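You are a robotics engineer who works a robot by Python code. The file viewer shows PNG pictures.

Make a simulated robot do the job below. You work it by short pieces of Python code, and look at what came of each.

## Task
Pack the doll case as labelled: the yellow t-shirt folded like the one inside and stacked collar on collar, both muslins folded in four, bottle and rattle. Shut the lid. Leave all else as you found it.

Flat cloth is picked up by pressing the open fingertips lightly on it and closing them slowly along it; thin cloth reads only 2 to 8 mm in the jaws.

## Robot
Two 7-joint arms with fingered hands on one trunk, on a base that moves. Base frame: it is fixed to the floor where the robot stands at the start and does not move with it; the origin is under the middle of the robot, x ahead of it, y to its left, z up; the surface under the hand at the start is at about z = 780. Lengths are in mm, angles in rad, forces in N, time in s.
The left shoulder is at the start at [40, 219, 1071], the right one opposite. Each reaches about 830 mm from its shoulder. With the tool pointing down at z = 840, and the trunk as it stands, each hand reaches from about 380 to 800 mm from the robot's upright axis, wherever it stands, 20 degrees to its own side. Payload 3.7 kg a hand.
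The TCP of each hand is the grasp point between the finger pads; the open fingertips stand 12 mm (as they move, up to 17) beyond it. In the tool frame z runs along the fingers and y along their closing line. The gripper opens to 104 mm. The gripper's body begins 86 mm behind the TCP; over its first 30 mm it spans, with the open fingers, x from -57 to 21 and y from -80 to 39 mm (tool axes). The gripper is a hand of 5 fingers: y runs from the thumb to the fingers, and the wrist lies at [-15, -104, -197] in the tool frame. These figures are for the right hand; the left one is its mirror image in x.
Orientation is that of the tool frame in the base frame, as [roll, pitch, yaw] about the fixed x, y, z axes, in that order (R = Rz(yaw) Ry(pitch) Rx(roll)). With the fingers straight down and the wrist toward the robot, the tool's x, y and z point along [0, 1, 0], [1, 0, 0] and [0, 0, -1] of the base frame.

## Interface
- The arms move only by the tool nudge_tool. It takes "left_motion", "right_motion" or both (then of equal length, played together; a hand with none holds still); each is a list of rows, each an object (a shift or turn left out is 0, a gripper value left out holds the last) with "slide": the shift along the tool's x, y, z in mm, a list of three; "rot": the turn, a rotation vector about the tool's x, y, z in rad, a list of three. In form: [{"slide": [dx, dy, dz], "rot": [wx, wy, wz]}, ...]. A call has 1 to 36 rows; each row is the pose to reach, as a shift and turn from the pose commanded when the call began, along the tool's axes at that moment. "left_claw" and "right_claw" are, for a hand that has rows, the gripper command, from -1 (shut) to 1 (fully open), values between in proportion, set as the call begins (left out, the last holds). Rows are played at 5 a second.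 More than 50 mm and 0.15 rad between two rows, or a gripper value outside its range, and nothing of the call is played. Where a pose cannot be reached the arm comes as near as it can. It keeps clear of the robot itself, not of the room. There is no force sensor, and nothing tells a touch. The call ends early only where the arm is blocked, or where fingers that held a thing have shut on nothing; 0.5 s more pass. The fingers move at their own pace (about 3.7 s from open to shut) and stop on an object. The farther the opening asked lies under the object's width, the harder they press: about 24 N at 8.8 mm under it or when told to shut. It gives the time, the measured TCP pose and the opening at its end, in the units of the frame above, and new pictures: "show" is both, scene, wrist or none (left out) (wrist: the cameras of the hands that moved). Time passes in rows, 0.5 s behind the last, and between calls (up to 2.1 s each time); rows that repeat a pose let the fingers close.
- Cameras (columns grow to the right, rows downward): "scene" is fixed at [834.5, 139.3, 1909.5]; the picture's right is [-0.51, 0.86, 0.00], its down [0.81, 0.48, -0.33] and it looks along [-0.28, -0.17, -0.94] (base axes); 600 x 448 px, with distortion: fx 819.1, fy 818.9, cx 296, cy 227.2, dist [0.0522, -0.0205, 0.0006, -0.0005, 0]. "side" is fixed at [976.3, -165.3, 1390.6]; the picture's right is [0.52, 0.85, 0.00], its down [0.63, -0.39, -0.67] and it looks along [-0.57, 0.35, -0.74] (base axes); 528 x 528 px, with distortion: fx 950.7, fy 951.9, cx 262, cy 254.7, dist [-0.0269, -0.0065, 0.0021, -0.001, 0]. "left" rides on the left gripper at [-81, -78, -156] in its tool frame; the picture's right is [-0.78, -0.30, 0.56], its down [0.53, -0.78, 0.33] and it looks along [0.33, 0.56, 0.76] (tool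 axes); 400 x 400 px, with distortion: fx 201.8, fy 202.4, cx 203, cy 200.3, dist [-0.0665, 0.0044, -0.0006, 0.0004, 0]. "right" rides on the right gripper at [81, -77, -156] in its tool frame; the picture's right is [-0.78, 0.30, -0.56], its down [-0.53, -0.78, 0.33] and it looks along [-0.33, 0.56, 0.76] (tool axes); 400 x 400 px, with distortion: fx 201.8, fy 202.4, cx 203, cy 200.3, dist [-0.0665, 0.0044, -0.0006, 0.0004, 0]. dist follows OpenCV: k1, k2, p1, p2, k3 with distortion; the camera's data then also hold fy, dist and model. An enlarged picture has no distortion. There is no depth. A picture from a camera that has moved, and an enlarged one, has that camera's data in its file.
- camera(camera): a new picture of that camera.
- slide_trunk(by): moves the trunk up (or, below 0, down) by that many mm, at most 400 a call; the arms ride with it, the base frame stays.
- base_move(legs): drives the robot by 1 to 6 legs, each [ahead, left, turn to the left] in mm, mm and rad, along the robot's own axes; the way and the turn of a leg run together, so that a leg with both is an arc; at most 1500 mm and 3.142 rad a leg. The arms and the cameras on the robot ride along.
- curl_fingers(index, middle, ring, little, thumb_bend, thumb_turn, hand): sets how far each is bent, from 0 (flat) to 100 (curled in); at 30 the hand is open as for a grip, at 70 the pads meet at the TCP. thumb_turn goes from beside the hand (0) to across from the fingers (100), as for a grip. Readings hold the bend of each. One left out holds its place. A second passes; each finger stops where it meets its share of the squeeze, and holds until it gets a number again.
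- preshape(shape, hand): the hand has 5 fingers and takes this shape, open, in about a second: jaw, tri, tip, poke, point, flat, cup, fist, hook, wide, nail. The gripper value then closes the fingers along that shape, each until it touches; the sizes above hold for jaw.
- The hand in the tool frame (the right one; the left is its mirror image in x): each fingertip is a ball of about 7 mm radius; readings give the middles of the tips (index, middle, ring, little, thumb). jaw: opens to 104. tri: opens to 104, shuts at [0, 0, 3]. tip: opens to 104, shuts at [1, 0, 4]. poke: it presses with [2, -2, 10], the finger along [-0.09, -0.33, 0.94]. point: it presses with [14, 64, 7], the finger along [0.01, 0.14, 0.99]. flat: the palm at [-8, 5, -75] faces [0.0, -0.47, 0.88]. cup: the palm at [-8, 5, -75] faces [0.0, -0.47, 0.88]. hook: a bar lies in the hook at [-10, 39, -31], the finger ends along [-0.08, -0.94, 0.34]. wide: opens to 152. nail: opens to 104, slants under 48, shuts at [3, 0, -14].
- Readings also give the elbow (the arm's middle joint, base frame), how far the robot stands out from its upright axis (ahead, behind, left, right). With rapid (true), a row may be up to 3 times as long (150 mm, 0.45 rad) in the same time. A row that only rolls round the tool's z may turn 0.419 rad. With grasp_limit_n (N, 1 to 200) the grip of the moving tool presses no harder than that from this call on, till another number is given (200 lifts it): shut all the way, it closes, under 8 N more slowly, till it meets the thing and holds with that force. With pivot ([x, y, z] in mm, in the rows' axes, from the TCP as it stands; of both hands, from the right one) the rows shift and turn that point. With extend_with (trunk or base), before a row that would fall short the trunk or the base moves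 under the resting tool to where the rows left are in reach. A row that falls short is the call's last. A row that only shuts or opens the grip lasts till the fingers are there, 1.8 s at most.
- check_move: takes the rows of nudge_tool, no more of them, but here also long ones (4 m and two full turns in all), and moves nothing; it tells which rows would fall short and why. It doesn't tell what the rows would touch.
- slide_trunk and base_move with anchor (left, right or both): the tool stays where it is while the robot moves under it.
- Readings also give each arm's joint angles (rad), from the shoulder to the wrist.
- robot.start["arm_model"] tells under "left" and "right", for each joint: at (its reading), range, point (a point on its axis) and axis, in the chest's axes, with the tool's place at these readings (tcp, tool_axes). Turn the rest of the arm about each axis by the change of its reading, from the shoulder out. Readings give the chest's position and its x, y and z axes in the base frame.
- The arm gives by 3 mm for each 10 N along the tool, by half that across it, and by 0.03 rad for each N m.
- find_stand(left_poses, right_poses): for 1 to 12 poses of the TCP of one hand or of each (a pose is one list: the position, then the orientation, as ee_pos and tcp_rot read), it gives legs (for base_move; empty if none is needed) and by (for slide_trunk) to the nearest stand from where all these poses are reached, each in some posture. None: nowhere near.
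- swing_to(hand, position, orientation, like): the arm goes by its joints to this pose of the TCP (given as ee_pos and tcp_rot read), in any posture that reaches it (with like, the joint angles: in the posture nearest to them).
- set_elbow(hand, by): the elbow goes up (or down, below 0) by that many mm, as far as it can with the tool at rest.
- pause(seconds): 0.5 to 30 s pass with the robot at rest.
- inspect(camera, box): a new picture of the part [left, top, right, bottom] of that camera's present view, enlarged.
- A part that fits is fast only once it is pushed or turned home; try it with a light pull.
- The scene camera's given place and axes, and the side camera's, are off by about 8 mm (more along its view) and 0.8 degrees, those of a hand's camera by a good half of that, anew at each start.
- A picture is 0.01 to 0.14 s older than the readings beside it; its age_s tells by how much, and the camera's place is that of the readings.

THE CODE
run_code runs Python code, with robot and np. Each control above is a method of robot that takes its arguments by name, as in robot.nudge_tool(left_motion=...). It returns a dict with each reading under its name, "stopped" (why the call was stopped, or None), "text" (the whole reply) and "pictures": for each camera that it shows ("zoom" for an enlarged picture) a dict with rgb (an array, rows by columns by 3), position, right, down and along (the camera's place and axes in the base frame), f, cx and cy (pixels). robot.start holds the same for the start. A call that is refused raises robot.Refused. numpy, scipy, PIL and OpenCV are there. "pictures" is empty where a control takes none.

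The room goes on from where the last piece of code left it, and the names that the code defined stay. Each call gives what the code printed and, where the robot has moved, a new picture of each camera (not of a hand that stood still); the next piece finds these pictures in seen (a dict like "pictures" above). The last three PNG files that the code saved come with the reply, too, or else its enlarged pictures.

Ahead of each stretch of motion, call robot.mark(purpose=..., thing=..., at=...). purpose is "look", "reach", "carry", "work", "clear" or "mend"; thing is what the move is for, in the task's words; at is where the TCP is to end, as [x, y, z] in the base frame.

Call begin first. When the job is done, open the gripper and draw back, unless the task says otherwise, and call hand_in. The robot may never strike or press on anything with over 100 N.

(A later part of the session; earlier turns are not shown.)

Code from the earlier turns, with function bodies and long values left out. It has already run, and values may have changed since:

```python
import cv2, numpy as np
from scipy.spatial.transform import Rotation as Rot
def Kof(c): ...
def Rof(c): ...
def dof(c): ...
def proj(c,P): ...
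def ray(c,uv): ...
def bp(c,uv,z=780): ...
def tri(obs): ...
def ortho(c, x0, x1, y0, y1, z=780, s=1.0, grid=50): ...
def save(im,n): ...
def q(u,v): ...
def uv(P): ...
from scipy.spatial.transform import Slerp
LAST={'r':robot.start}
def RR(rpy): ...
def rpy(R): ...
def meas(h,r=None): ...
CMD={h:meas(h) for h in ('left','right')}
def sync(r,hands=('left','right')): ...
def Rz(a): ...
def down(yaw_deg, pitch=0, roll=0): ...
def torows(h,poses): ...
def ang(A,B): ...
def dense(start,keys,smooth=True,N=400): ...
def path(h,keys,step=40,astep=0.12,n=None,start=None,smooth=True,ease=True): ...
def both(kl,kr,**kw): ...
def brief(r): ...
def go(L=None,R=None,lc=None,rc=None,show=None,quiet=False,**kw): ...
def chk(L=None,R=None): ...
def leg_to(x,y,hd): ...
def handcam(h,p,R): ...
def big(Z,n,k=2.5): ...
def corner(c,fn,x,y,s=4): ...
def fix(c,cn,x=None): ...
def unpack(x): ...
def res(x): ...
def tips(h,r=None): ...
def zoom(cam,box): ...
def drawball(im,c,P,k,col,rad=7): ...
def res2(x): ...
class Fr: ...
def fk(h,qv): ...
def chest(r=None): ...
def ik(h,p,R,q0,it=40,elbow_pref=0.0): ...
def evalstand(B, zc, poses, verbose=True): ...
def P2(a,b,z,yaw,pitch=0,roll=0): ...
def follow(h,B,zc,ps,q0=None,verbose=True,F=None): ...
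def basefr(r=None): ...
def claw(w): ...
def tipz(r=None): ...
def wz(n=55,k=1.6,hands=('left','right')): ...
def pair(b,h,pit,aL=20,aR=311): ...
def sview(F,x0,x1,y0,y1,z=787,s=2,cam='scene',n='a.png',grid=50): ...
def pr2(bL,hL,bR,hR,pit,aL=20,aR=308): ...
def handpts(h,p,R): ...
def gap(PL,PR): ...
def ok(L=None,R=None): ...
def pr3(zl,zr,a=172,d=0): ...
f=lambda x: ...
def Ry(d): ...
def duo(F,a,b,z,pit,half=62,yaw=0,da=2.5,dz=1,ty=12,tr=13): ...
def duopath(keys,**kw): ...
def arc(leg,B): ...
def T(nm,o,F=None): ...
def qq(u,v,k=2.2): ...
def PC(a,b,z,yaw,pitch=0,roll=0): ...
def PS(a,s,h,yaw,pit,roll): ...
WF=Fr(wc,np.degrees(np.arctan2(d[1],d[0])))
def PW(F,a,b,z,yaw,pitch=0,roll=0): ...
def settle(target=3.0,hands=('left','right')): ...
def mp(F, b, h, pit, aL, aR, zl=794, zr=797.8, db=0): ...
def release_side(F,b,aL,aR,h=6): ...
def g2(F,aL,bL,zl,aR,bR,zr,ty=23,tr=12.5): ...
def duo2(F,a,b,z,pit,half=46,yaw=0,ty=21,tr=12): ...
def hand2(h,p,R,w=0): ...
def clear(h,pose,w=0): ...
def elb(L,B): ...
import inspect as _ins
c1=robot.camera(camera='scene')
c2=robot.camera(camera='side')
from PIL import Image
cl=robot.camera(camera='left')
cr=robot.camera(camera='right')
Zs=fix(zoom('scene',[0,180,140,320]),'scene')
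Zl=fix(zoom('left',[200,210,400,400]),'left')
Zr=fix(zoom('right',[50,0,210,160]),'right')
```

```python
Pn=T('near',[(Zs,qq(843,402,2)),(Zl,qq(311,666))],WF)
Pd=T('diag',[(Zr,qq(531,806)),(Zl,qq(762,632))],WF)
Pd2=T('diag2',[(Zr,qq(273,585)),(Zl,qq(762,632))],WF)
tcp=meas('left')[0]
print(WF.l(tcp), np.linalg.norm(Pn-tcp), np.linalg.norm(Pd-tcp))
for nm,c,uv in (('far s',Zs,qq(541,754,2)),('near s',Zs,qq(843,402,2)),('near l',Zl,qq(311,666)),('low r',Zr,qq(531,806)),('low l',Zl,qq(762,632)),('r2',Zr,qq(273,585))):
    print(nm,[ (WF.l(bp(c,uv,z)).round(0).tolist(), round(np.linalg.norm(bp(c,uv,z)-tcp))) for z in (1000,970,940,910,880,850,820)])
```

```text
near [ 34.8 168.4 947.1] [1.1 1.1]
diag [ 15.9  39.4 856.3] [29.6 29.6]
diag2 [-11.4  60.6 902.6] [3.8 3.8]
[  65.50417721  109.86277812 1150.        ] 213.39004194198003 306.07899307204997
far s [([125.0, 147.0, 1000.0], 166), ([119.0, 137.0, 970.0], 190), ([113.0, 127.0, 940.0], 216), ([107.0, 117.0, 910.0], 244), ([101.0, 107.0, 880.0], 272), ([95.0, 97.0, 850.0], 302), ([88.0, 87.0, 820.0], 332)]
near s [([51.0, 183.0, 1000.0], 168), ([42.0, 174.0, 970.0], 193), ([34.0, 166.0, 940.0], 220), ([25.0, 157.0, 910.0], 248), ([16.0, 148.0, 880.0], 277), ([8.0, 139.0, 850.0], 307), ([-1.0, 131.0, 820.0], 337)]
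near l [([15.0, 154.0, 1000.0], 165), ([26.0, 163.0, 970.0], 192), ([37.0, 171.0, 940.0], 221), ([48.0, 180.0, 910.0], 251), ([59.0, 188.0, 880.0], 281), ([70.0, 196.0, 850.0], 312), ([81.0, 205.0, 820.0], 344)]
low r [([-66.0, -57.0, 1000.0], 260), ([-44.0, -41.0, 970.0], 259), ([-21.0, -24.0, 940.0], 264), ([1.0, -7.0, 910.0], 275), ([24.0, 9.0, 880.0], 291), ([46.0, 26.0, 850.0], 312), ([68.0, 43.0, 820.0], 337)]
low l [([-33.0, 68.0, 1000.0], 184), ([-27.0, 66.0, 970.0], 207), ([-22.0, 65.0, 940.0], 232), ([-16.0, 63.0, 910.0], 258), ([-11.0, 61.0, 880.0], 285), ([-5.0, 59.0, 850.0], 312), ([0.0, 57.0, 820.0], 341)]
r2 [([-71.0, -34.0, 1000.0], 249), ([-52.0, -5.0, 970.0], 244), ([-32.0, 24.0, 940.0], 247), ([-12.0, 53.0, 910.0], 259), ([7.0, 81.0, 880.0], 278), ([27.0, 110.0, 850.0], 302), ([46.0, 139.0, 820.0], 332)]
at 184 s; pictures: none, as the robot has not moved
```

```python
B=basefr()
for yaw,roll,pit in ((60,50,0),(50,55,0),(45,60,5),(55,65,0)):
    ks=[PW(WF,110,-60,950,40,0,30),PW(WF,160,50,965,yaw,pit,roll),PW(WF,150,108,965,yaw,pit,roll),PW(WF,92,133,962,yaw,pit,roll)]
    print(yaw,roll,pit)
    follow('right',B,1069,ks,F=WF)
    print(gap([CMD['left']]*4,ks))
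print(robot.start['arm_model']['right'])
```

```text
60 50 0
r [110. -60. 950.] err 0.0 marg 0.79 reach 441 [ 1.27  0.75 -0.99  1.66  1.7  -1.21  0.34] el [ 275. -422. 1008.] wr [ 477. -238. 1113.]
r [160.  50. 965.] err 0.0 marg 0.44 reach 591 [ 1.39  0.12 -0.87  0.65  1.92 -1.57 -0.2 ] el [ 352. -243. 1025.] wr [ 626. -152. 1080.]
r [150. 108. 965.] err 0.0 marg 0.41 reach 593 [ 1.39  0.01 -0.86  0.62  1.87 -1.5  -0.15] el [ 353. -207. 1026.] wr [ 618.  -93. 1080.]
r [ 92. 133. 962.] err 0.0 marg 0.52 reach 545 [ 1.26  0.12 -0.91  1.07  1.84 -1.36  0.11] el [ 344. -241.  986.] wr [ 561.  -66. 1077.]
[185. 157. 106.  52.]
50 55 0
r [110. -60. 950.] err 0.0 marg 0.79 reach 441 [ 1.27  0.75 -0.99  1.66  1.7  -1.21  0.34] el [ 275. -422. 1008.] wr [ 477. -238. 1113.]
r [160.  50. 965.] err 0.0 marg 0.60 reach 565 [ 1.27  0.24 -0.82  0.92  1.9  -1.4   0.04] el [ 340. -280.  990.] wr [ 601. -169. 1066.]
r [150. 108. 965.] err 0.0 marg 0.53 reach 566 [ 1.26  0.13 -0.82  0.91  1.82 -1.34  0.1 ] el [ 344. -245.  988.] wr [ 593. -111. 1066.]
r [ 92. 133. 962.] err 0.0 marg 0.60 reach 516 [ 1.16  0.2  -0.86  1.26  1.76 -1.22  0.33] el [ 332. -266.  957.] wr [ 536.  -84. 1063.]
[185. 162. 110.  60.]
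45 60 5
r [110. -60. 950.] err 0.0 marg 0.79 reach 441 [ 1.27  0.75 -0.99  1.66  1.7  -1.21  0.34] el [ 275. -422. 1008.] wr [ 477. -238. 1113.]
r [160.  50. 965.] err 0.0 marg 0.68 reach 548 [ 1.15  0.28 -0.72  1.05  1.89 -1.3   0.09] el [ 326. -294.  957.] wr [ 584. -184. 1041.]
r [150. 108. 965.] err 0.0 marg 0.57 reach 547 [ 1.14  0.17 -0.73  1.06  1.8  -1.23  0.15] el [ 331. -260.  952.] wr [ 577. -126. 1041.]
r [ 92. 133. 962.] err 0.0 marg 0.62 reach 497 [ 1.04  0.22 -0.78  1.37  1.71 -1.12  0.36] el [ 315. -275.  924.] wr [ 520.  -99. 1038.]
[185. 177. 123.  79.]
55 65 0
r [110. -60. 950.] err 0.0 marg 0.79 reach 441 [ 1.27  0.75 -0.99  1.66  1.7  -1.21  0.34] el [ 275. -422. 1008.] wr [ 477. -238. 1113.]
r [160.  50. 965.] err 0.0 marg 0.43 reach 594 [ 1.29  0.12 -0.72  0.61  1.96 -1.57 -0.09] el [ 347. -243.  997.] wr [ 629. -173. 1035.]
r [150. 108. 965.] err 0.0 marg 0.41 reach 594 [ 1.28  0.01 -0.71  0.61  1.89 -1.49 -0.04] el [ 347. -210.  995.] wr [ 622. -115. 1035.]
r [ 92. 133. 962.] err 0.0 marg 0.51 reach 544 [ 1.12  0.11 -0.76  1.08  1.87 -1.34  0.2 ] el [ 330. -240.  945.] wr [ 565.  -87. 1032.]
[185. 180. 144.  91.]
{'at': [1.52088, 0.92363, -1.10357, 2.15548, -1.97467, 1.68529, -2.02807], 'range': [[-1.15192, 2.96706], [-0.40143, 2.56563], [-2.56563, 2.56563], [0.03491, 2.51327], [-2.86234, 2.86234], [-2.00713, 2.00713], [-3.00197, 3.00197]], 'point': [[38.2, -150.8, 0.6], [38.2, -219.3, 0.6], [95.5, -295.2, -2.2], [243.9, -461.6, -0.3], [288.2, -385.6, 37.8], [343.7, -208.6, 110.0], [377.3, -208.5, 66.5]], 'axis': [[0.0, -1.0, -0.0001], [-0.0482, 0.0001, -0.9988], [0.6022, -0.7978, -0.0292], [-0.316, -0.2718, 0.909], [0.279, 0.8891, 0.3628], [-0.7097, 0.4454, -0.5458], [0.6108, 0.0029, -0.7918]], 'slides': [False, False, False, False, False, False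, False], 'tcp': [450.4, -192.8, -86.0], 'tool_axes': [[0.0017, 1.0, 0.005], [0.9999, -0.0017, 0.0113], [0.0113, 0.005, -0.9999]]}
at 184 s; pictures: none, as the robot has not moved
```

```python
robot.mark(purpose='mend',thing='white muslin, second corner',at=[float(x) for x in WF.w(92,133,962)])
ks=[PW(WF,110,-50,945,38,1,30),PW(WF,160,45,962,50,0,52),PW(WF,150,98,964,52,0,55)]
R_=path('right',ks,step=42,astep=0.13); print(len(R_), gap([CMD['left']]*len(R_),R_), [clear('right',p,50) for p in R_[::2]])
ok(R=R_)
r=go(R=R_,rc=claw(50))
Zs=fix(zoom('scene',[0,180,160,340]),'scene'); big(Zs,'a.png',2)
cr=fix(robot.camera(camera='right')['pictures']['right'],'right')
u=proj(cr,WF.w(113,127,942))[0]; print(u)
Zr=fix(zoom('right',[u[0]-90,u[1]-90,u[0]+90,u[1]+90]),'right'); big(Zr,'b.png',2.2)
```

```text
10 [212. 203. 188. 179. 172. 164. 160. 159. 135. 120.] [('front', 198), ('front', 142), ('front', 114), ('front', 95), ('front', 103)]
t=187.1 stopped=None
 left: [ 716.  -261.  1149.7] err=[ 0.   0.8 -0.3] aerr=0.005 w=0.0 q=[1.599, 0.62, -0.74, 2.093, 1.103, -1.662, 0.827] el=[462.0, -33.0, 1092.1]
 right: [ 800.5 -245.3  964.5] err=[ 0.3 -0.3  0.5] aerr=0.006 w=49.3 q=[1.295, 0.138, -0.857, 0.859, 1.895, -1.37, 0.042] el=[737.0, -612.9, 995.9]
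 base [323.9, -509.7, 0.377] chest [324.6, -509.0, 1069.0]
[168.76461138 241.66509173]
at 187 s; pictures: scene, right, side, a.png, b.png
```

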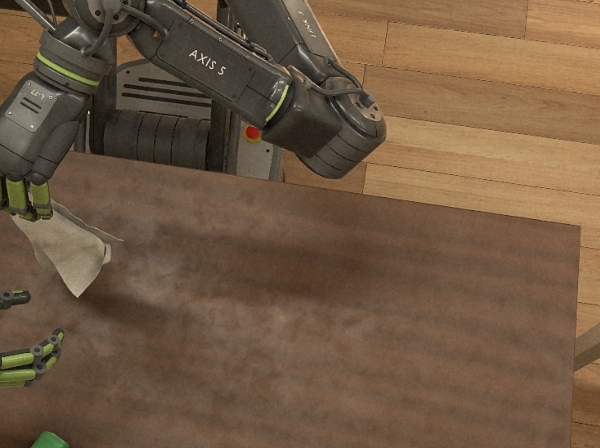

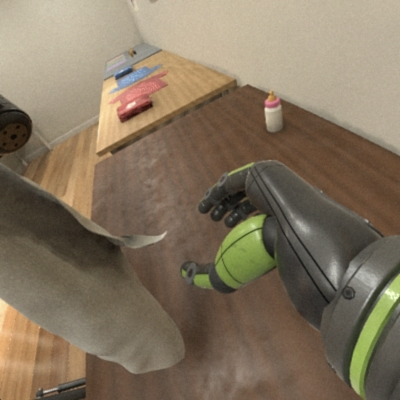

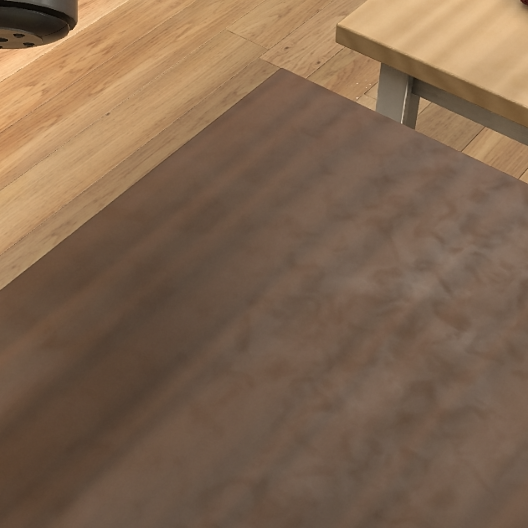

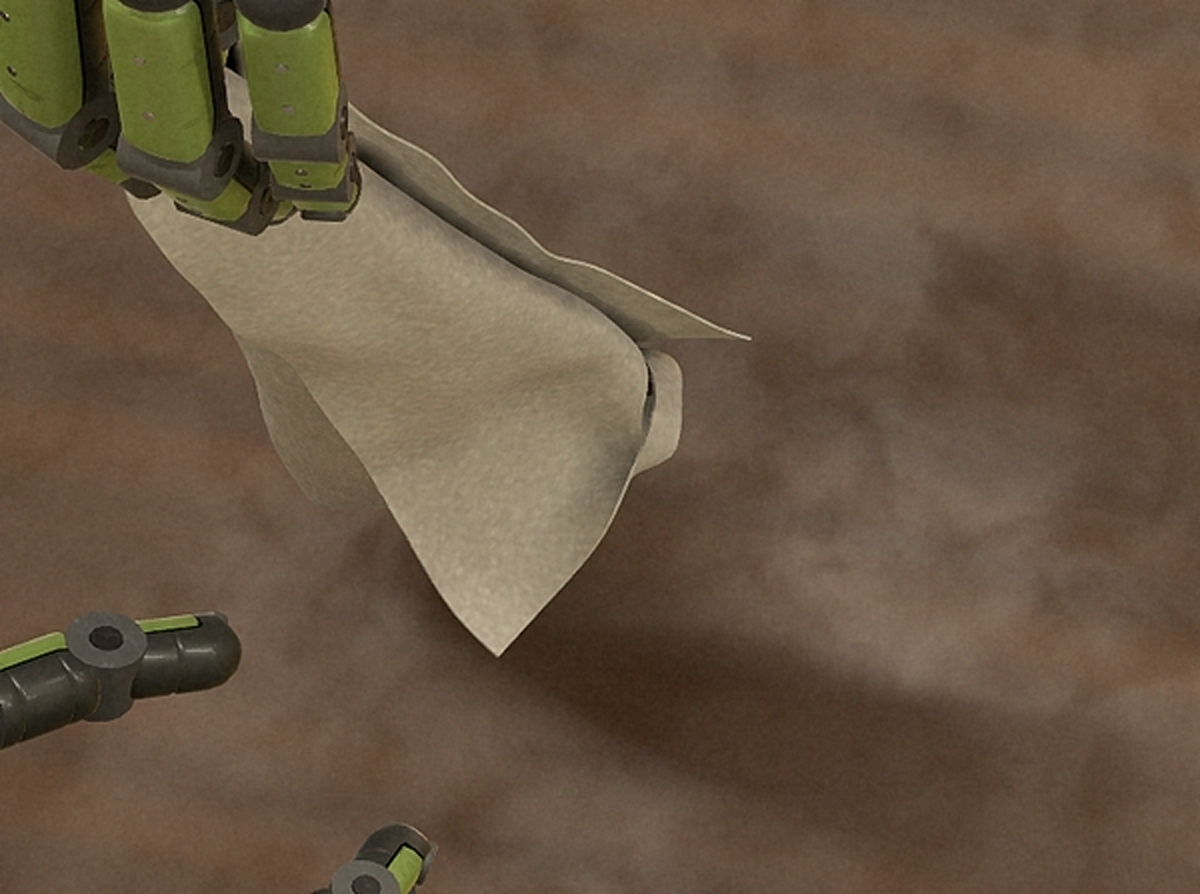

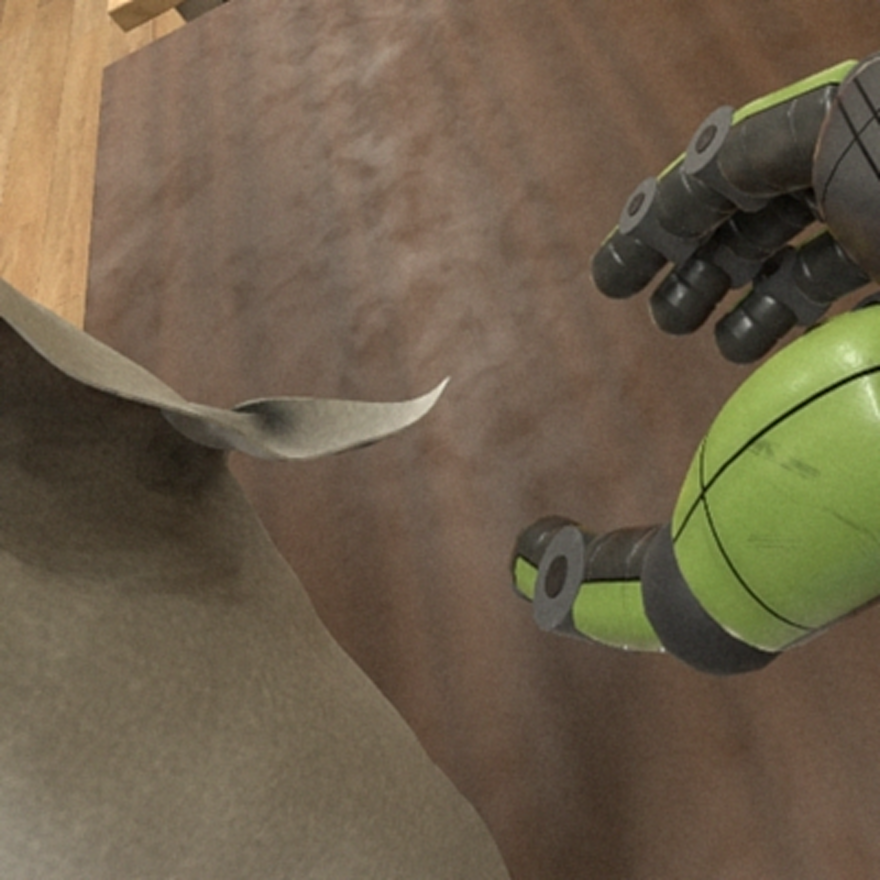

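```python
Pf=T('far',[(Zs,qq(498,657,2)),(Zr,qq(448,378))],WF)
Pe=T('edge kink',[(Zs,qq(597,545,2)),(Zr,qq(300,458))],WF)
Pe2=T('up edge',[(Zs,qq(375,480,2)),(Zr,qq(250,400))],WF)
Pe3=T('up edge2',[(Zs,qq(240,340,2)),(Zr,qq(100,345))],WF)
tp=np.array(LAST['r']['right_fingertips']); print(tp)
def overlay(Z,k,pts,n,col=(255,0,0)):
    im=cv2.resize(Z['rgb'],None,fx=k,fy=k,interpolation=cv2.INTER_CUBIC).copy()
    for P,c in pts:
        for u in proj(Z,P): cv2.circle(im,(int((u[0]+.5)*k),int((u[1]+.5)*k)),6,c,2)
    save(im,n)
G=PW(WF,89,133,961,52,0,55)
now=tips('right')
pts=[(G[0]+tp@G[1].T,(255,0,0)),(G[0],(0,255,0)),(now,(0,0,255))]
overlay(Zs,2,pts,'a.png'); overlay(Zr,2.2,pts,'b.png')
print('corner in tool',G[1].T@(Pf-G[0]),G[1].T@(Pe-G[0]),G[1].T@(Pe2-G[0]))
```

```text
far [115.  135.6 950.4] [1.6 1.6]
edge kink [ 76.5 144.2 938.6] [5.9 5.9]
up edge [ 90.9 114.2 994.2] [0.5 0.5]
up edge2 [  84.2   97.4 1035.4] [7.6 7.6]
[[  4.6  32.4   3. ]
 [-10.7  32.1   4.3]
 [-28.1  32.7   0.2]
 [-42.5  35.  -12.1]
 [  0.2 -32.7   3.3]]
corner in tool [-19.51370964  18.09258061  -9.38792949] [-8.74319413  1.08565748 26.56663296] [ 19.71569273 -13.65024468 -29.72550633]
at 187 s; pictures: a.png, b.png
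```

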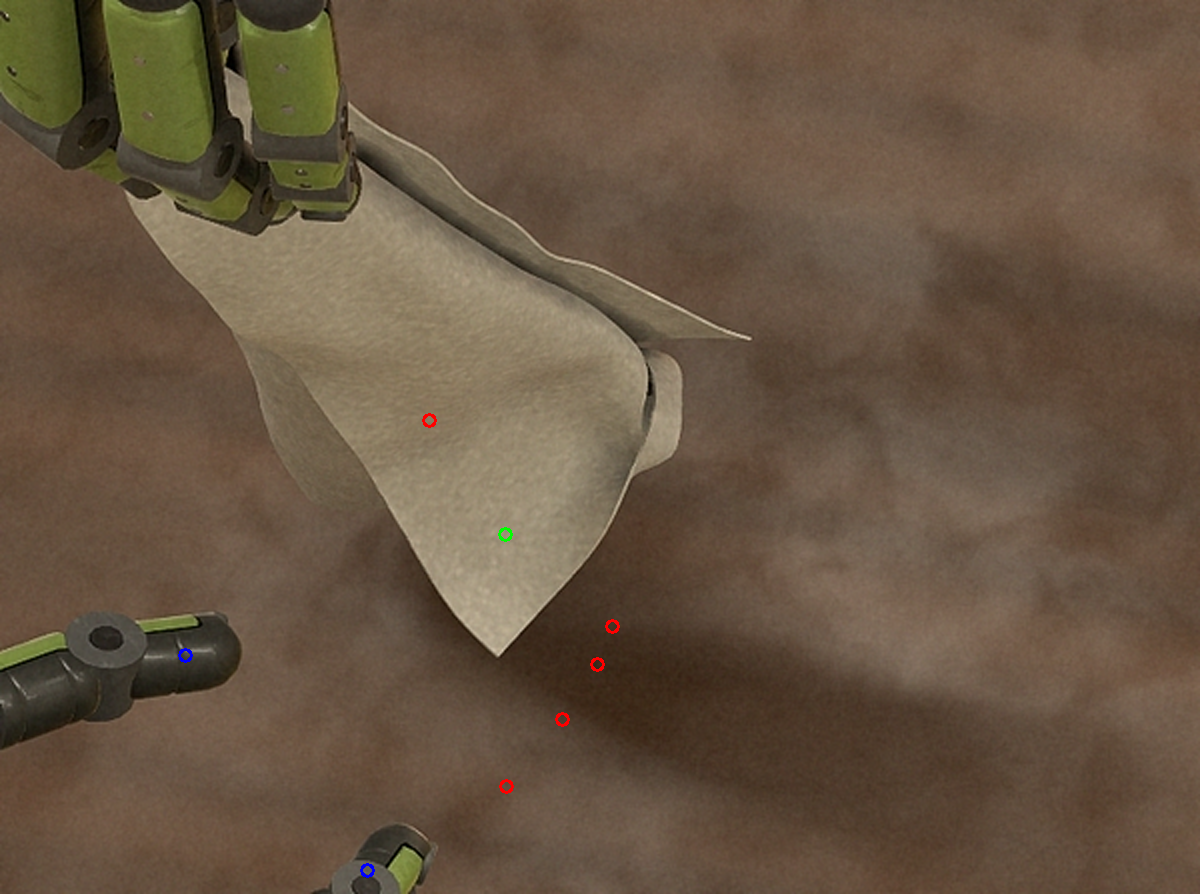

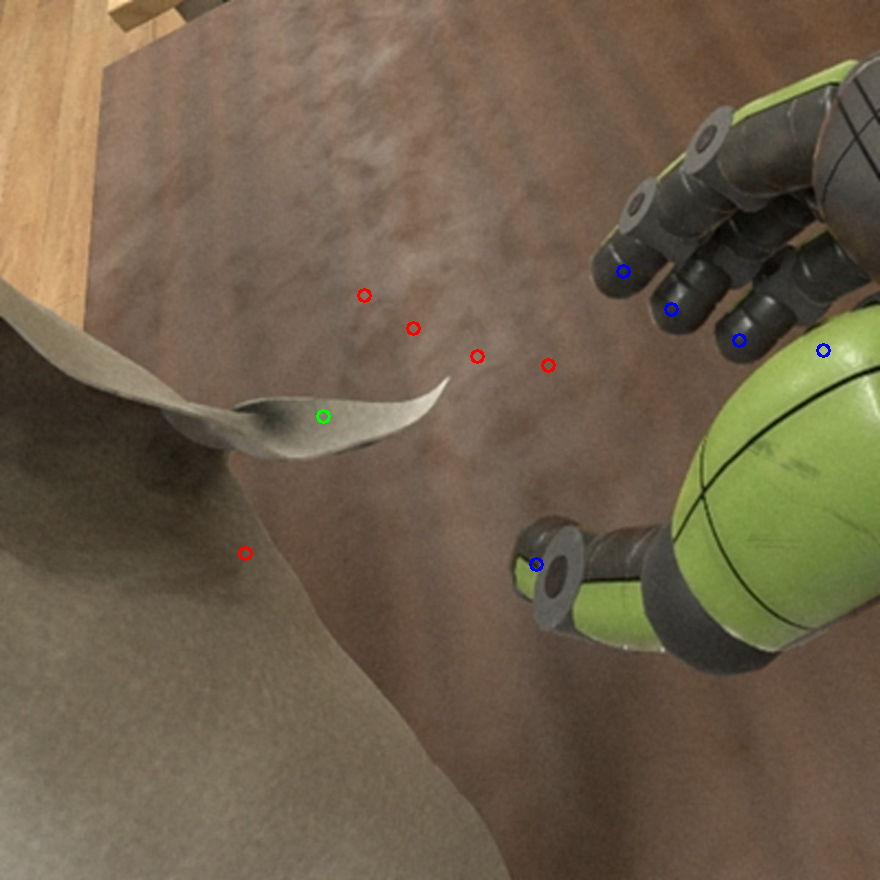

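```python
G=PW(WF,87,136,964,52,0,55)
R_=path('right',[PW(WF,118,121,964,52,0,55),G],step=24); print(len(R_))
ok(R=R_)
r=go(R=R_,quiet=True)
r=go(R=[G]*9,rc=-1)
Zs=fix(zoom('scene',[0,180,160,340]),'scene'); big(Zs,'a.png',2)
wz(70,2.0,('right',))
cl=robot.camera(camera='left')['pictures']['left']; big(cl,'b.png',2.2)
```

```text
5
t=192.8 stopped=None
 left: [ 715.9 -260.9 1149.7] err=[-0.1  0.9 -0.3] aerr=0.005 w=0.0 q=[1.599, 0.62, -0.742, 2.093, 1.103, -1.662, 0.827] el=[462.0, -33.0, 1092.1]
 right: [ 728.3 -230.6  965. ] err=[ 0.2 -0.6  1. ] aerr=0.005 w=0.0 q=[1.21, 0.204, -0.923, 1.239, 1.847, -1.21, 0.288] el=[735.0, -635.0, 970.0]
 base [323.9, -509.7, 0.377] chest [324.2, -509.0, 1069.0]
at 193 s; pictures: scene, right, side, a.png, right.png, b.png
```

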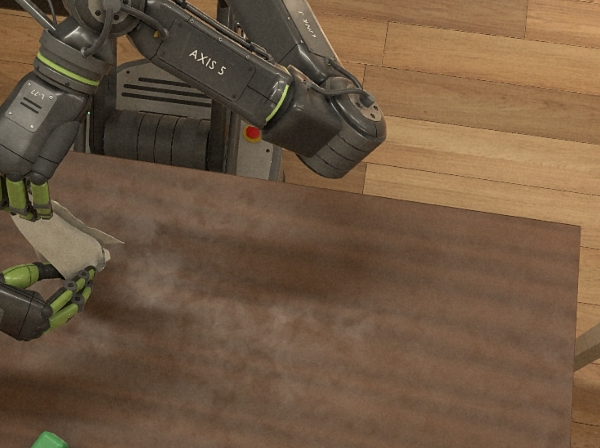

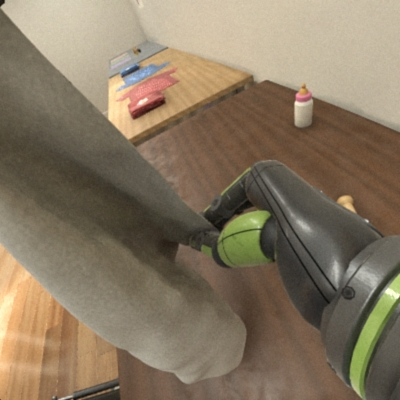

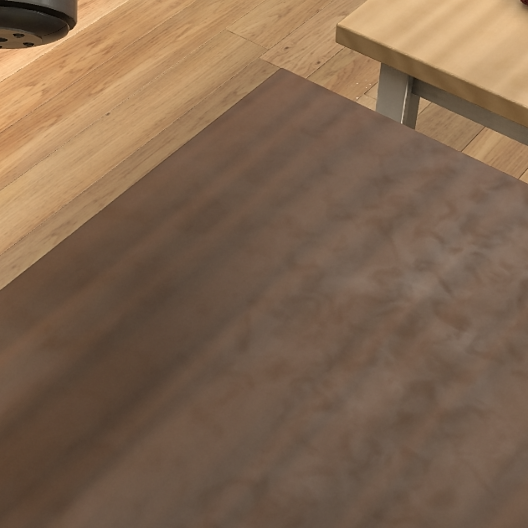

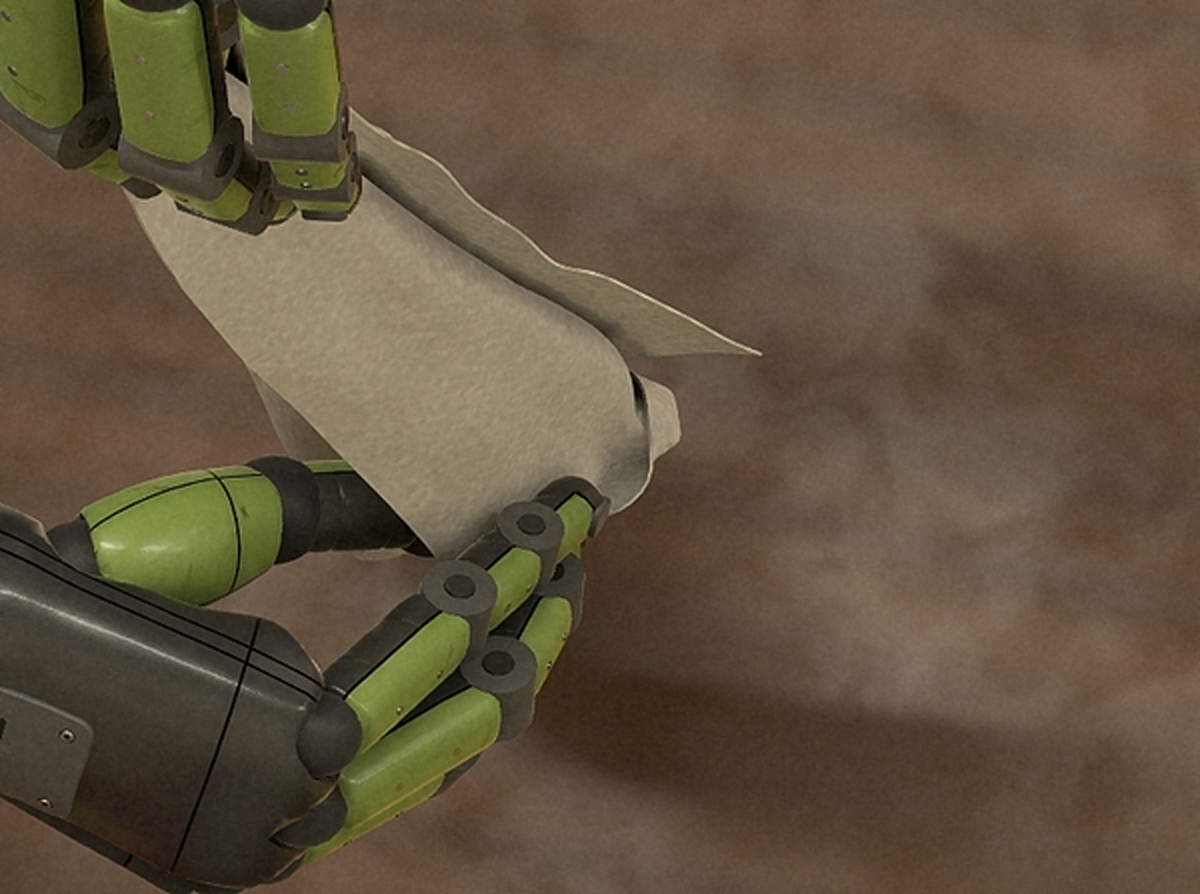

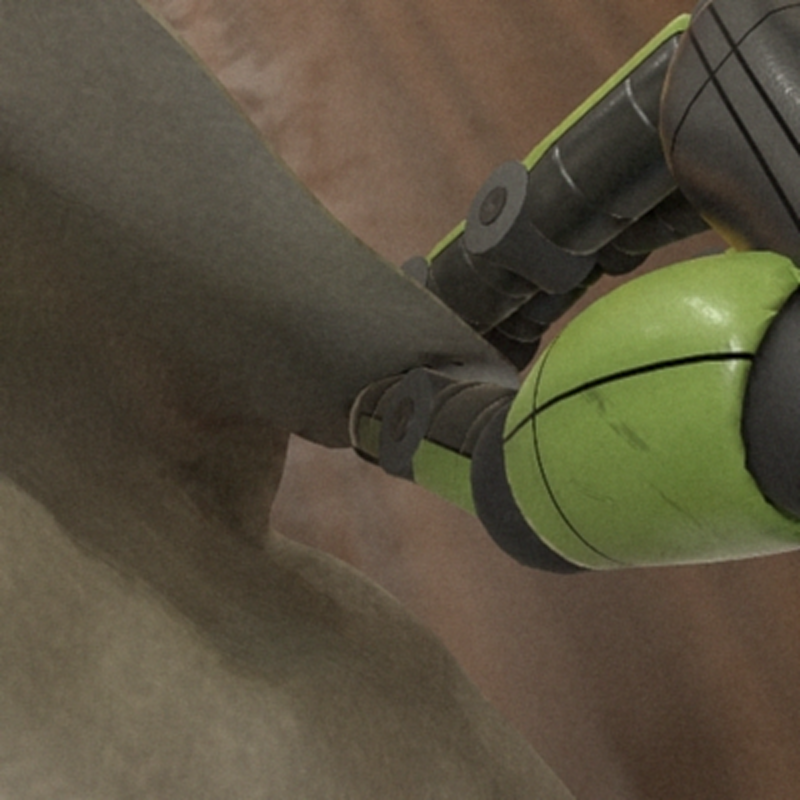

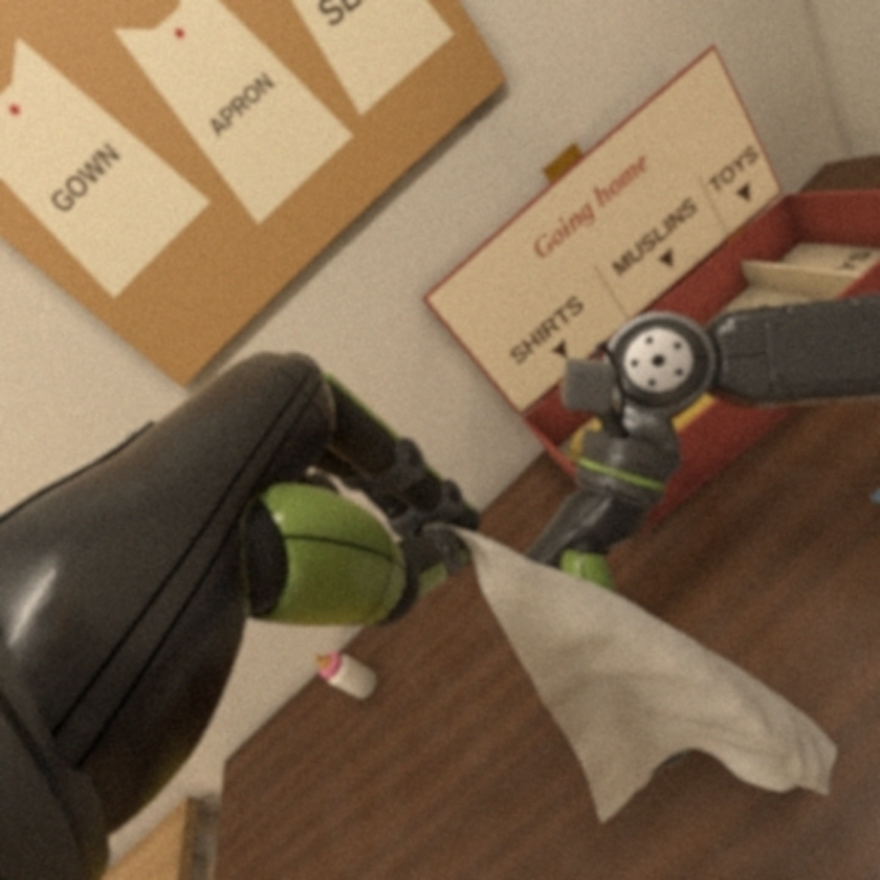

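```python
B=basefr()
for c0,b0 in ((0,0),(0,20),(10,30)):
    print('centre',c0,b0)
    ks=[duo(WF,120,b0,1050,15,half=93,da=0,dz=0,ty=6,tr=12),duo(WF,-95+c0,b0,815,35,half=93,da=0,dz=0,ty=6,tr=12),
        mp(WF,b0,40,0,c0-103,c0+106),mp(WF,b0,0,0,c0-103,c0+106),mp(WF,b0,120,0,c0-103,c0+106),mp(WF,b0+135,6,20,c0-103,c0+106)]
    follow('left',B,1069,[k[0] for k in ks],F=WF); follow('right',B,1069,[k[1] for k in ks],F=WF)
print(WF.l(np.r_[B.w(0,0,0)]), B.deg-WF.deg)
```

```text
centre 0 0
l [ 120.   93. 1050.] err 0.0 marg 0.60 reach 354 [ 1.62  0.68 -1.17  2.04  0.98 -1.41  1.2 ] el [ 295.  405. 1090.] wr [ 358.  140. 1200.]
l [-95.  93. 815.] err 68.6 marg 0.61 reach 228 [ 0.28  0.84 -1.49  2.51 -0.9  -1.4   1.38] el [103. 443. 853.] wr [115. 150. 866.]
l [-103.   -0.  834.] err 0.0 marg 0.90 reach 296 [ 1.24  0.58 -1.38  2.27  1.34 -1.1   0.03] el [301. 376. 984.] wr [ 300.   87. 1031.]
l [-103.   -0.  794.] err 0.0 marg 0.93 reach 303 [ 1.13  0.58 -1.41  2.24  1.23 -1.07 -0.02] el [288. 378. 954.] wr [300.  87. 991.]
l [-103.   -0.  914.] err 0.0 marg 0.82 reach 296 [ 1.42  0.55 -1.26  2.26  1.57 -1.19  0.09] el [ 316.  370. 1035.] wr [ 300.   87. 1111.]
l [-103.  135.  800.] err 0.0 marg 0.90 reach 302 [ 0.7   1.22 -1.05  2.24  1.96 -0.78 -1.02] el [126. 511. 980.] wr [307. 283. 950.]
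r [ 120.  -93. 1050.] err 0.0 marg 0.64 reach 336 [ 1.7   0.85 -1.25  2.11  1.03 -1.37  1.24] el [ 260. -445. 1106.] wr [ 345. -180. 1200.]
r [-95. -93. 815.] err 87.0 marg 0.58 reach 228 [ 0.22  0.96 -1.49  2.51 -0.99 -1.42  1.46] el [  83. -467.  876.] wr [ 102. -175.  856.]
r [106.  -0. 838.] err 0.0 marg 0.87 reach 472 [ 1.33  0.51 -1.33  1.51  1.72 -1.14 -0.63] el [ 317. -358. 1007.] wr [ 500. -130. 1035.]
r [106.  -0. 798.] err 0.0 marg 0.87 reach 476 [ 1.21  0.5  -1.27  1.49  1.63 -1.14 -0.67] el [ 310. -353.  975.] wr [ 500. -130.  995.]
r [106.  -0. 918.] err 0.0 marg 0.69 reach 473 [ 1.41  0.48 -1.18  1.51  1.74 -1.32 -0.55] el [ 325. -351. 1032.] wr [ 500. -130. 1115.]
r [106. 135. 804.] err 0.0 marg 0.30 reach 558 [ 1.41 -0.1  -1.45  0.97  1.5  -1.33 -0.49] el [ 348. -168. 1022.] wr [ 509.   78. 1025.]
centre 0 20
l [ 120.  113. 1050.] err 0.0 marg 0.61 reach 351 [ 1.59  0.74 -1.13  2.05  1.   -1.4   1.15] el [ 285.  419. 1083.] wr [ 359.  160. 1200.]
l [-95. 113. 815.] err 81.8 marg 0.66 reach 228 [ 0.28  0.96 -1.48  2.51 -0.91 -1.34  1.45] el [ 94. 467. 880.] wr [118. 176. 861.]
l [-103.   20.  834.] err 0.0 marg 0.93 reach 288 [ 1.25  0.66 -1.39  2.3   1.38 -1.08 -0.01] el [289. 397. 990.] wr [ 300.  107. 1031.]
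l [-103.   20.  794.] err 0.0 marg 0.95 reach 296 [ 1.12  0.66 -1.41  2.27  1.27 -1.06 -0.06] el [277. 398. 959.] wr [300. 107. 991.]
l [-103.   20.  914.] err 0.0 marg 0.82 reach 288 [ 1.42  0.63 -1.24  2.29  1.61 -1.18  0.04] el [ 304.  390. 1035.] wr [ 300.  107. 1111.]
l [-103.  155.  800.] err 0.0 marg 0.81 reach 307 [ 0.66  1.28 -1.01  2.22  2.05 -0.81 -1.12] el [113. 518. 991.] wr [308. 303. 950.]
r [ 120.  -73. 1050.] err 0.0 marg 0.62 reach 340 [ 1.73  0.79 -1.29  2.1   1.02 -1.38  1.29] el [ 272. -430. 1113.] wr [ 346. -160. 1200.]
r [-95. -73. 815.] err 73.0 marg 0.54 reach 228 [ 0.21  0.84 -1.49  2.51 -0.98 -1.46  1.38] el [  88. -442.  848.] wr [ 101. -149.  862.]
r [106.  20. 838.] err 0.0 marg 0.86 reach 477 [ 1.32  0.46 -1.31  1.49  1.69 -1.15 -0.6 ] el [ 324. -342. 1004.] wr [ 501. -110. 1035.]
r [106.  20. 798.] err 0.0 marg 0.84 reach 481 [ 1.21  0.44 -1.27  1.46  1.61 -1.14 -0.64] el [ 317. -338.  972.] wr [ 501. -110.  995.]
r [106.  20. 918.] err 0.0 marg 0.70 reach 478 [ 1.42  0.43 -1.19  1.48  1.72 -1.31 -0.53] el [ 332. -335. 1032.] wr [ 501. -110. 1115.]
r [106. 155. 804.] err 0.0 marg 0.22 reach 570 [ 1.41 -0.18 -1.45  0.87  1.5  -1.33 -0.51] el [ 344. -144. 1024.] wr [ 509.   98. 1025.]
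centre 10 30
l [ 120.  123. 1050.] err 0.0 marg 0.62 reach 350 [ 1.57  0.77 -1.11  2.06  1.01 -1.39  1.13] el [ 279.  426. 1080.] wr [ 359.  170. 1200.]
l [-85. 123. 815.] err 80.0 marg 0.70 reach 228 [ 0.3   1.01 -1.45  2.51 -0.86 -1.3   1.5 ] el [ 96. 477. 894.] wr [129. 187. 863.]
l [-93.  30. 834.] err 0.0 marg 0.95 reach 294 [ 1.27  0.69 -1.4   2.27  1.42 -1.06 -0.07] el [284. 407. 997.] wr [ 311.  116. 1031.]
l [-93.  30. 794.] err 0.0 marg 0.97 reach 302 [ 1.14  0.69 -1.4   2.24  1.31 -1.04 -0.12] el [273. 406. 965.] wr [311. 116. 991.]
l [-93.  30. 914.] err 0.0 marg 0.82 reach 294 [ 1.41  0.66 -1.24  2.27  1.64 -1.19 -0.02] el [ 298.  399. 1035.] wr [ 311.  116. 1111.]
l [-93. 165. 800.] err 0.0 marg 0.78 reach 319 [ 0.64  1.27 -0.98  2.18  2.08 -0.85 -1.16] el [113. 517. 989.] wr [319. 312. 950.]
r [ 120.  -63. 1050.] err 0.0 marg 0.62 reach 342 [ 1.74  0.76 -1.3   2.09  1.01 -1.39  1.31] el [ 278. -423. 1117.] wr [ 347. -150. 1200.]
r [-85. -63. 815.] err 60.4 marg 0.53 reach 228 [ 0.25  0.78 -1.47  2.51 -0.93 -1.48  1.35] el [ 100. -429.  839.] wr [ 111. -138.  870.]
r [116.  30. 838.] err 0.0 marg 0.81 reach 489 [ 1.33  0.41 -1.31  1.42  1.69 -1.16 -0.62] el [ 329. -329. 1003.] wr [ 511. -101. 1035.]
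r [116.  30. 798.] err 0.0 marg 0.80 reach 494 [ 1.22  0.4  -1.26  1.4   1.61 -1.14 -0.66] el [ 322. -324.  972.] wr [ 511. -101.  995.]
r [116.  30. 918.] err 0.0 marg 0.69 reach 490 [ 1.42  0.39 -1.19  1.41  1.71 -1.32 -0.55] el [ 337. -322. 1033.] wr [ 511. -101. 1115.]
r [116. 165. 804.] err 0.0 marg 0.15 reach 584 [ 1.42 -0.25 -1.43  0.73  1.5  -1.33 -0.58] el [ 338. -123. 1027.] wr [ 520.  108. 1025.]
[-387.00457278    5.8195122     0.        ] 2.2796110314022364
at 193 s; pictures: none, as the robot has not moved
```

```python
B=basefr(); b0=28; c0=45
def sp(a,z,pit,half=93,b=b0,rl=-20,rr=8,ty=4):
    Rf=WF.R
    return (WF.w(a,b+half,z),Rf@Ry(-pit)@down(-ty,0,rl)),(WF.w(a+3,b-half,z+3),Rf@Ry(-pit)@down(ty,0,rr))
ks=[sp(0,1070,10),sp(-70,1040,5),sp(-30,1000,0),sp(20,950,-6),sp(85,875,-14),sp(145,806,-20),sp(170,825,-20),
    mp(WF,b0,40,0,c0-103,c0+106),mp(WF,b0,0,0,c0-103,c0+106),mp(WF,b0,120,0,c0-103,c0+106),mp(WF,b0-135,6,-20,c0-103,c0+106)]
follow('left',B,1069,[k[0] for k in ks],F=WF); follow('right',B,1069,[k[1] for k in ks],F=WF)
print(gap([k[0] for k in ks],[k[1] for k in ks]))
print([(clear('left',k[0],45),clear('right',k[1],45)) for k in ks[5:]])
```

```text
l [   0.  121. 1070.] err 0.0 marg 0.57 reach 278 [ 1.78  0.94 -1.11  2.33  1.38 -1.43  1.42] el [ 234.  464. 1122.] wr [ 264.  193. 1230.]
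l [ -70.  121. 1040.] err 9.0 marg 0.60 reach 228 [ 1.93  1.03 -1.21  2.51  1.53 -1.4   1.59] el [ 205.  480. 1140.] wr [ 213.  197. 1214.]
l [ -30.  121. 1000.] err 0.0 marg 0.69 reach 252 [ 1.81  1.01 -1.33  2.43  1.41 -1.32  1.5 ] el [ 218.  477. 1119.] wr [ 263.  193. 1180.]
l [ 20. 121. 950.] err 0.0 marg 0.76 reach 304 [ 1.65  0.94 -1.4   2.23  1.34 -1.25  1.37] el [ 239.  464. 1090.] wr [ 333.  191. 1140.]
l [ 85. 121. 875.] err 0.0 marg 0.83 reach 388 [ 1.46  0.81 -1.42  1.9   1.34 -1.18  1.16] el [ 270.  435. 1047.] wr [ 425.  187. 1074.]
l [145. 121. 806.] err 0.0 marg 0.85 reach 473 [ 1.32  0.63 -1.38  1.51  1.37 -1.15  0.92] el [ 298.  391. 1006.] wr [ 506.  184. 1009.]
l [170. 121. 825.] err 0.0 marg 0.80 reach 496 [ 1.34  0.57 -1.33  1.38  1.4  -1.2   0.84] el [ 309.  374. 1011.] wr [ 531.  183. 1028.]
l [-58.  28. 834.] err 0.0 marg 0.89 reach 328 [ 1.21  0.65 -1.31  2.14  1.47 -1.12 -0.19] el [287. 396. 983.] wr [ 346.  113. 1031.]
l [-58.  28. 794.] err 0.0 marg 0.93 reach 335 [ 1.11  0.65 -1.34  2.12  1.38 -1.08 -0.24] el [277. 396. 958.] wr [346. 113. 991.]
l [-58.  28. 914.] err 0.0 marg 0.79 reach 328 [ 1.39  0.63 -1.21  2.14  1.66 -1.22 -0.13] el [ 302.  391. 1028.] wr [ 346.  113. 1111.]
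l [ -58. -107.  800.] err 0.0 marg 0.40 reach 437 [ 1.42 -0.   -1.58  1.68  1.39 -1.29  0.08] el [ 352.  197. 1021.] wr [ 337.  -96. 1021.]
r [   3.  -65. 1073.] err 0.0 marg 0.47 reach 289 [ 2.14  0.75 -1.44  2.29  1.42 -1.54  1.58] el [ 243. -421. 1205.] wr [ 249. -131. 1246.]
r [ -67.  -65. 1043.] err 0.0 marg 0.49 reach 240 [ 2.25  0.75 -1.46  2.47  1.58 -1.52  1.78] el [ 228. -420. 1227.] wr [ 194. -128. 1227.]
r [ -27.  -65. 1003.] err 0.0 marg 0.55 reach 263 [ 2.09  0.76 -1.55  2.39  1.45 -1.46  1.68] el [ 249. -424. 1191.] wr [ 251. -131. 1196.]
r [ 23. -65. 953.] err 0.0 marg 0.61 reach 308 [ 1.89  0.76 -1.59  2.22  1.34 -1.4   1.53] el [ 271. -422. 1145.] wr [ 322. -133. 1156.]
r [ 88. -65. 878.] err 0.0 marg 0.69 reach 387 [ 1.63  0.69 -1.58  1.91  1.29 -1.31  1.3 ] el [ 296. -405. 1086.] wr [ 415. -137. 1090.]
r [148. -65. 809.] err 0.0 marg 0.75 reach 468 [ 1.44  0.56 -1.52  1.53  1.29 -1.26  1.04] el [ 316. -370. 1034.] wr [ 498. -140. 1025.]
r [173. -65. 828.] err 0.0 marg 0.71 reach 491 [ 1.45  0.51 -1.47  1.41  1.32 -1.3   0.95] el [ 323. -357. 1038.] wr [ 523. -141. 1044.]
r [151.  28. 838.] err 0.0 marg 0.73 reach 522 [ 1.29  0.33 -1.2   1.23  1.65 -1.25 -0.75] el [ 335. -304.  993.] wr [ 546. -104. 1035.]
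r [151.  28. 798.] err 0.0 marg 0.72 reach 526 [ 1.21  0.31 -1.19  1.2   1.6  -1.21 -0.79] el [ 329. -300.  970.] wr [ 546. -104.  995.]
r [151.  28. 918.] err 0.0 marg 0.65 reach 523 [ 1.43  0.32 -1.15  1.22  1.71 -1.36 -0.68] el [ 344. -300. 1034.] wr [ 546. -104. 1115.]
r [ 151. -107.  804.] err 0.0 marg 0.70 reach 520 [ 0.94  0.62 -0.8   1.24  1.89 -1.31 -1.22] el [ 261. -392.  924.] wr [ 539. -300.  953.]
[68. 68. 68. 68. 68. 68. 68. 99. 99. 99. 98.]
[(('front', 139), ('front', 62)), (('front', 125), ('front', 38)), (('front', 289), ('front', 101)), (('front', 289), ('front', 89)), (('front', 299), ('front', 120)), (('front', 267), ('front', 60))]
at 193 s; pictures: none, as the robot has not moved
```

```python
robot.mark(purpose='mend',thing='white muslin, spread',at=[float(x) for x in WF.w(-20,28,1065)])
end=sp(-25,1062,5)
L0,R0=CMD['left'],CMD['right']
m0=(L0[0]+R0[0])/2; m1=(end[0][0]+end[1][0])/2
d0=R0[0]-L0[0]; d1=end[1][0]-end[0][0]; print(np.linalg.norm(d0),np.linalg.norm(d1))
ax=np.cross(d0,d1); th=np.arccos(d0@d1/np.linalg.norm(d0)/np.linalg.norm(d1)); ax/=np.linalg.norm(ax)
sL=Slerp([0,1],Rot.from_matrix([L0[1],end[0][1]])); sR=Slerp([0,1],Rot.from_matrix([R0[1],end[1][1]]))
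n=14; w=np.ones(n); w[0]=w[-1]=0.4; w[1]=w[-2]=0.8; ts=np.cumsum(w)/w.sum()
L_=[];R_=[]
for t in ts:
    d=Rot.from_rotvec(ax*th*t).apply(d0); d*=((1-t)*np.linalg.norm(d0)+t*np.linalg.norm(d1)-4*np.sin(np.pi*t))/np.linalg.norm(d)
    m=m0+(m1-m0)*t+np.array([0,0,22*np.sin(np.pi*t)])
    L_.append((m-d/2,sL(t).as_matrix())); R_.append((m+d/2,sR(t).as_matrix()))
print(gap(L_,R_)); print([WF.l(p[0]).round().tolist() for p in R_[::2]])
ok(L_,R_)
r=go(L_,R_)
Zs=fix(zoom('scene',[0,100,240,340]),'scene'); big(Zs,'a.png',2)
for h in('left','right'): big(robot.camera(camera=h)['pictures'][h],h+'.png',2.0)
```

```text
189.09256992277608 186.04838080456383
[ 60.  69.  81.  94. 106. 118. 127. 131. 123. 111.  98.  85.  73.  68.]
[[84.0, 128.0, 966.0], [70.0, 91.0, 979.0], [53.0, 51.0, 996.0], [36.0, 15.0, 1014.0], [18.0, -17.0, 1032.0], [-1.0, -43.0, 1048.0], [-18.0, -62.0, 1062.0]]
t=197.2 stopped=None
 left: [ 627.4 -282.  1062.1] err=[-0.  -0.8  0.1] aerr=0.002 w=0.0 q=[1.531, 0.81, -0.777, 2.351, 1.407, -1.702, 1.422] el=[411.1, -3.0, 1074.9]
 right: [ 692.9 -457.3 1065.4] err=[ 1.1 -1.5  0.4] aerr=0.004 w=0.0 q=[1.888, 0.698, -1.126, 2.306, 1.447, -1.772, 1.576] el=[733.1, -788.2, 1157.1]
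 base [323.9, -509.7, 0.377] chest [323.6, -509.6, 1068.7]
at 200 s; pictures: scene, right, left, side, a.png, left.png, right.png
```

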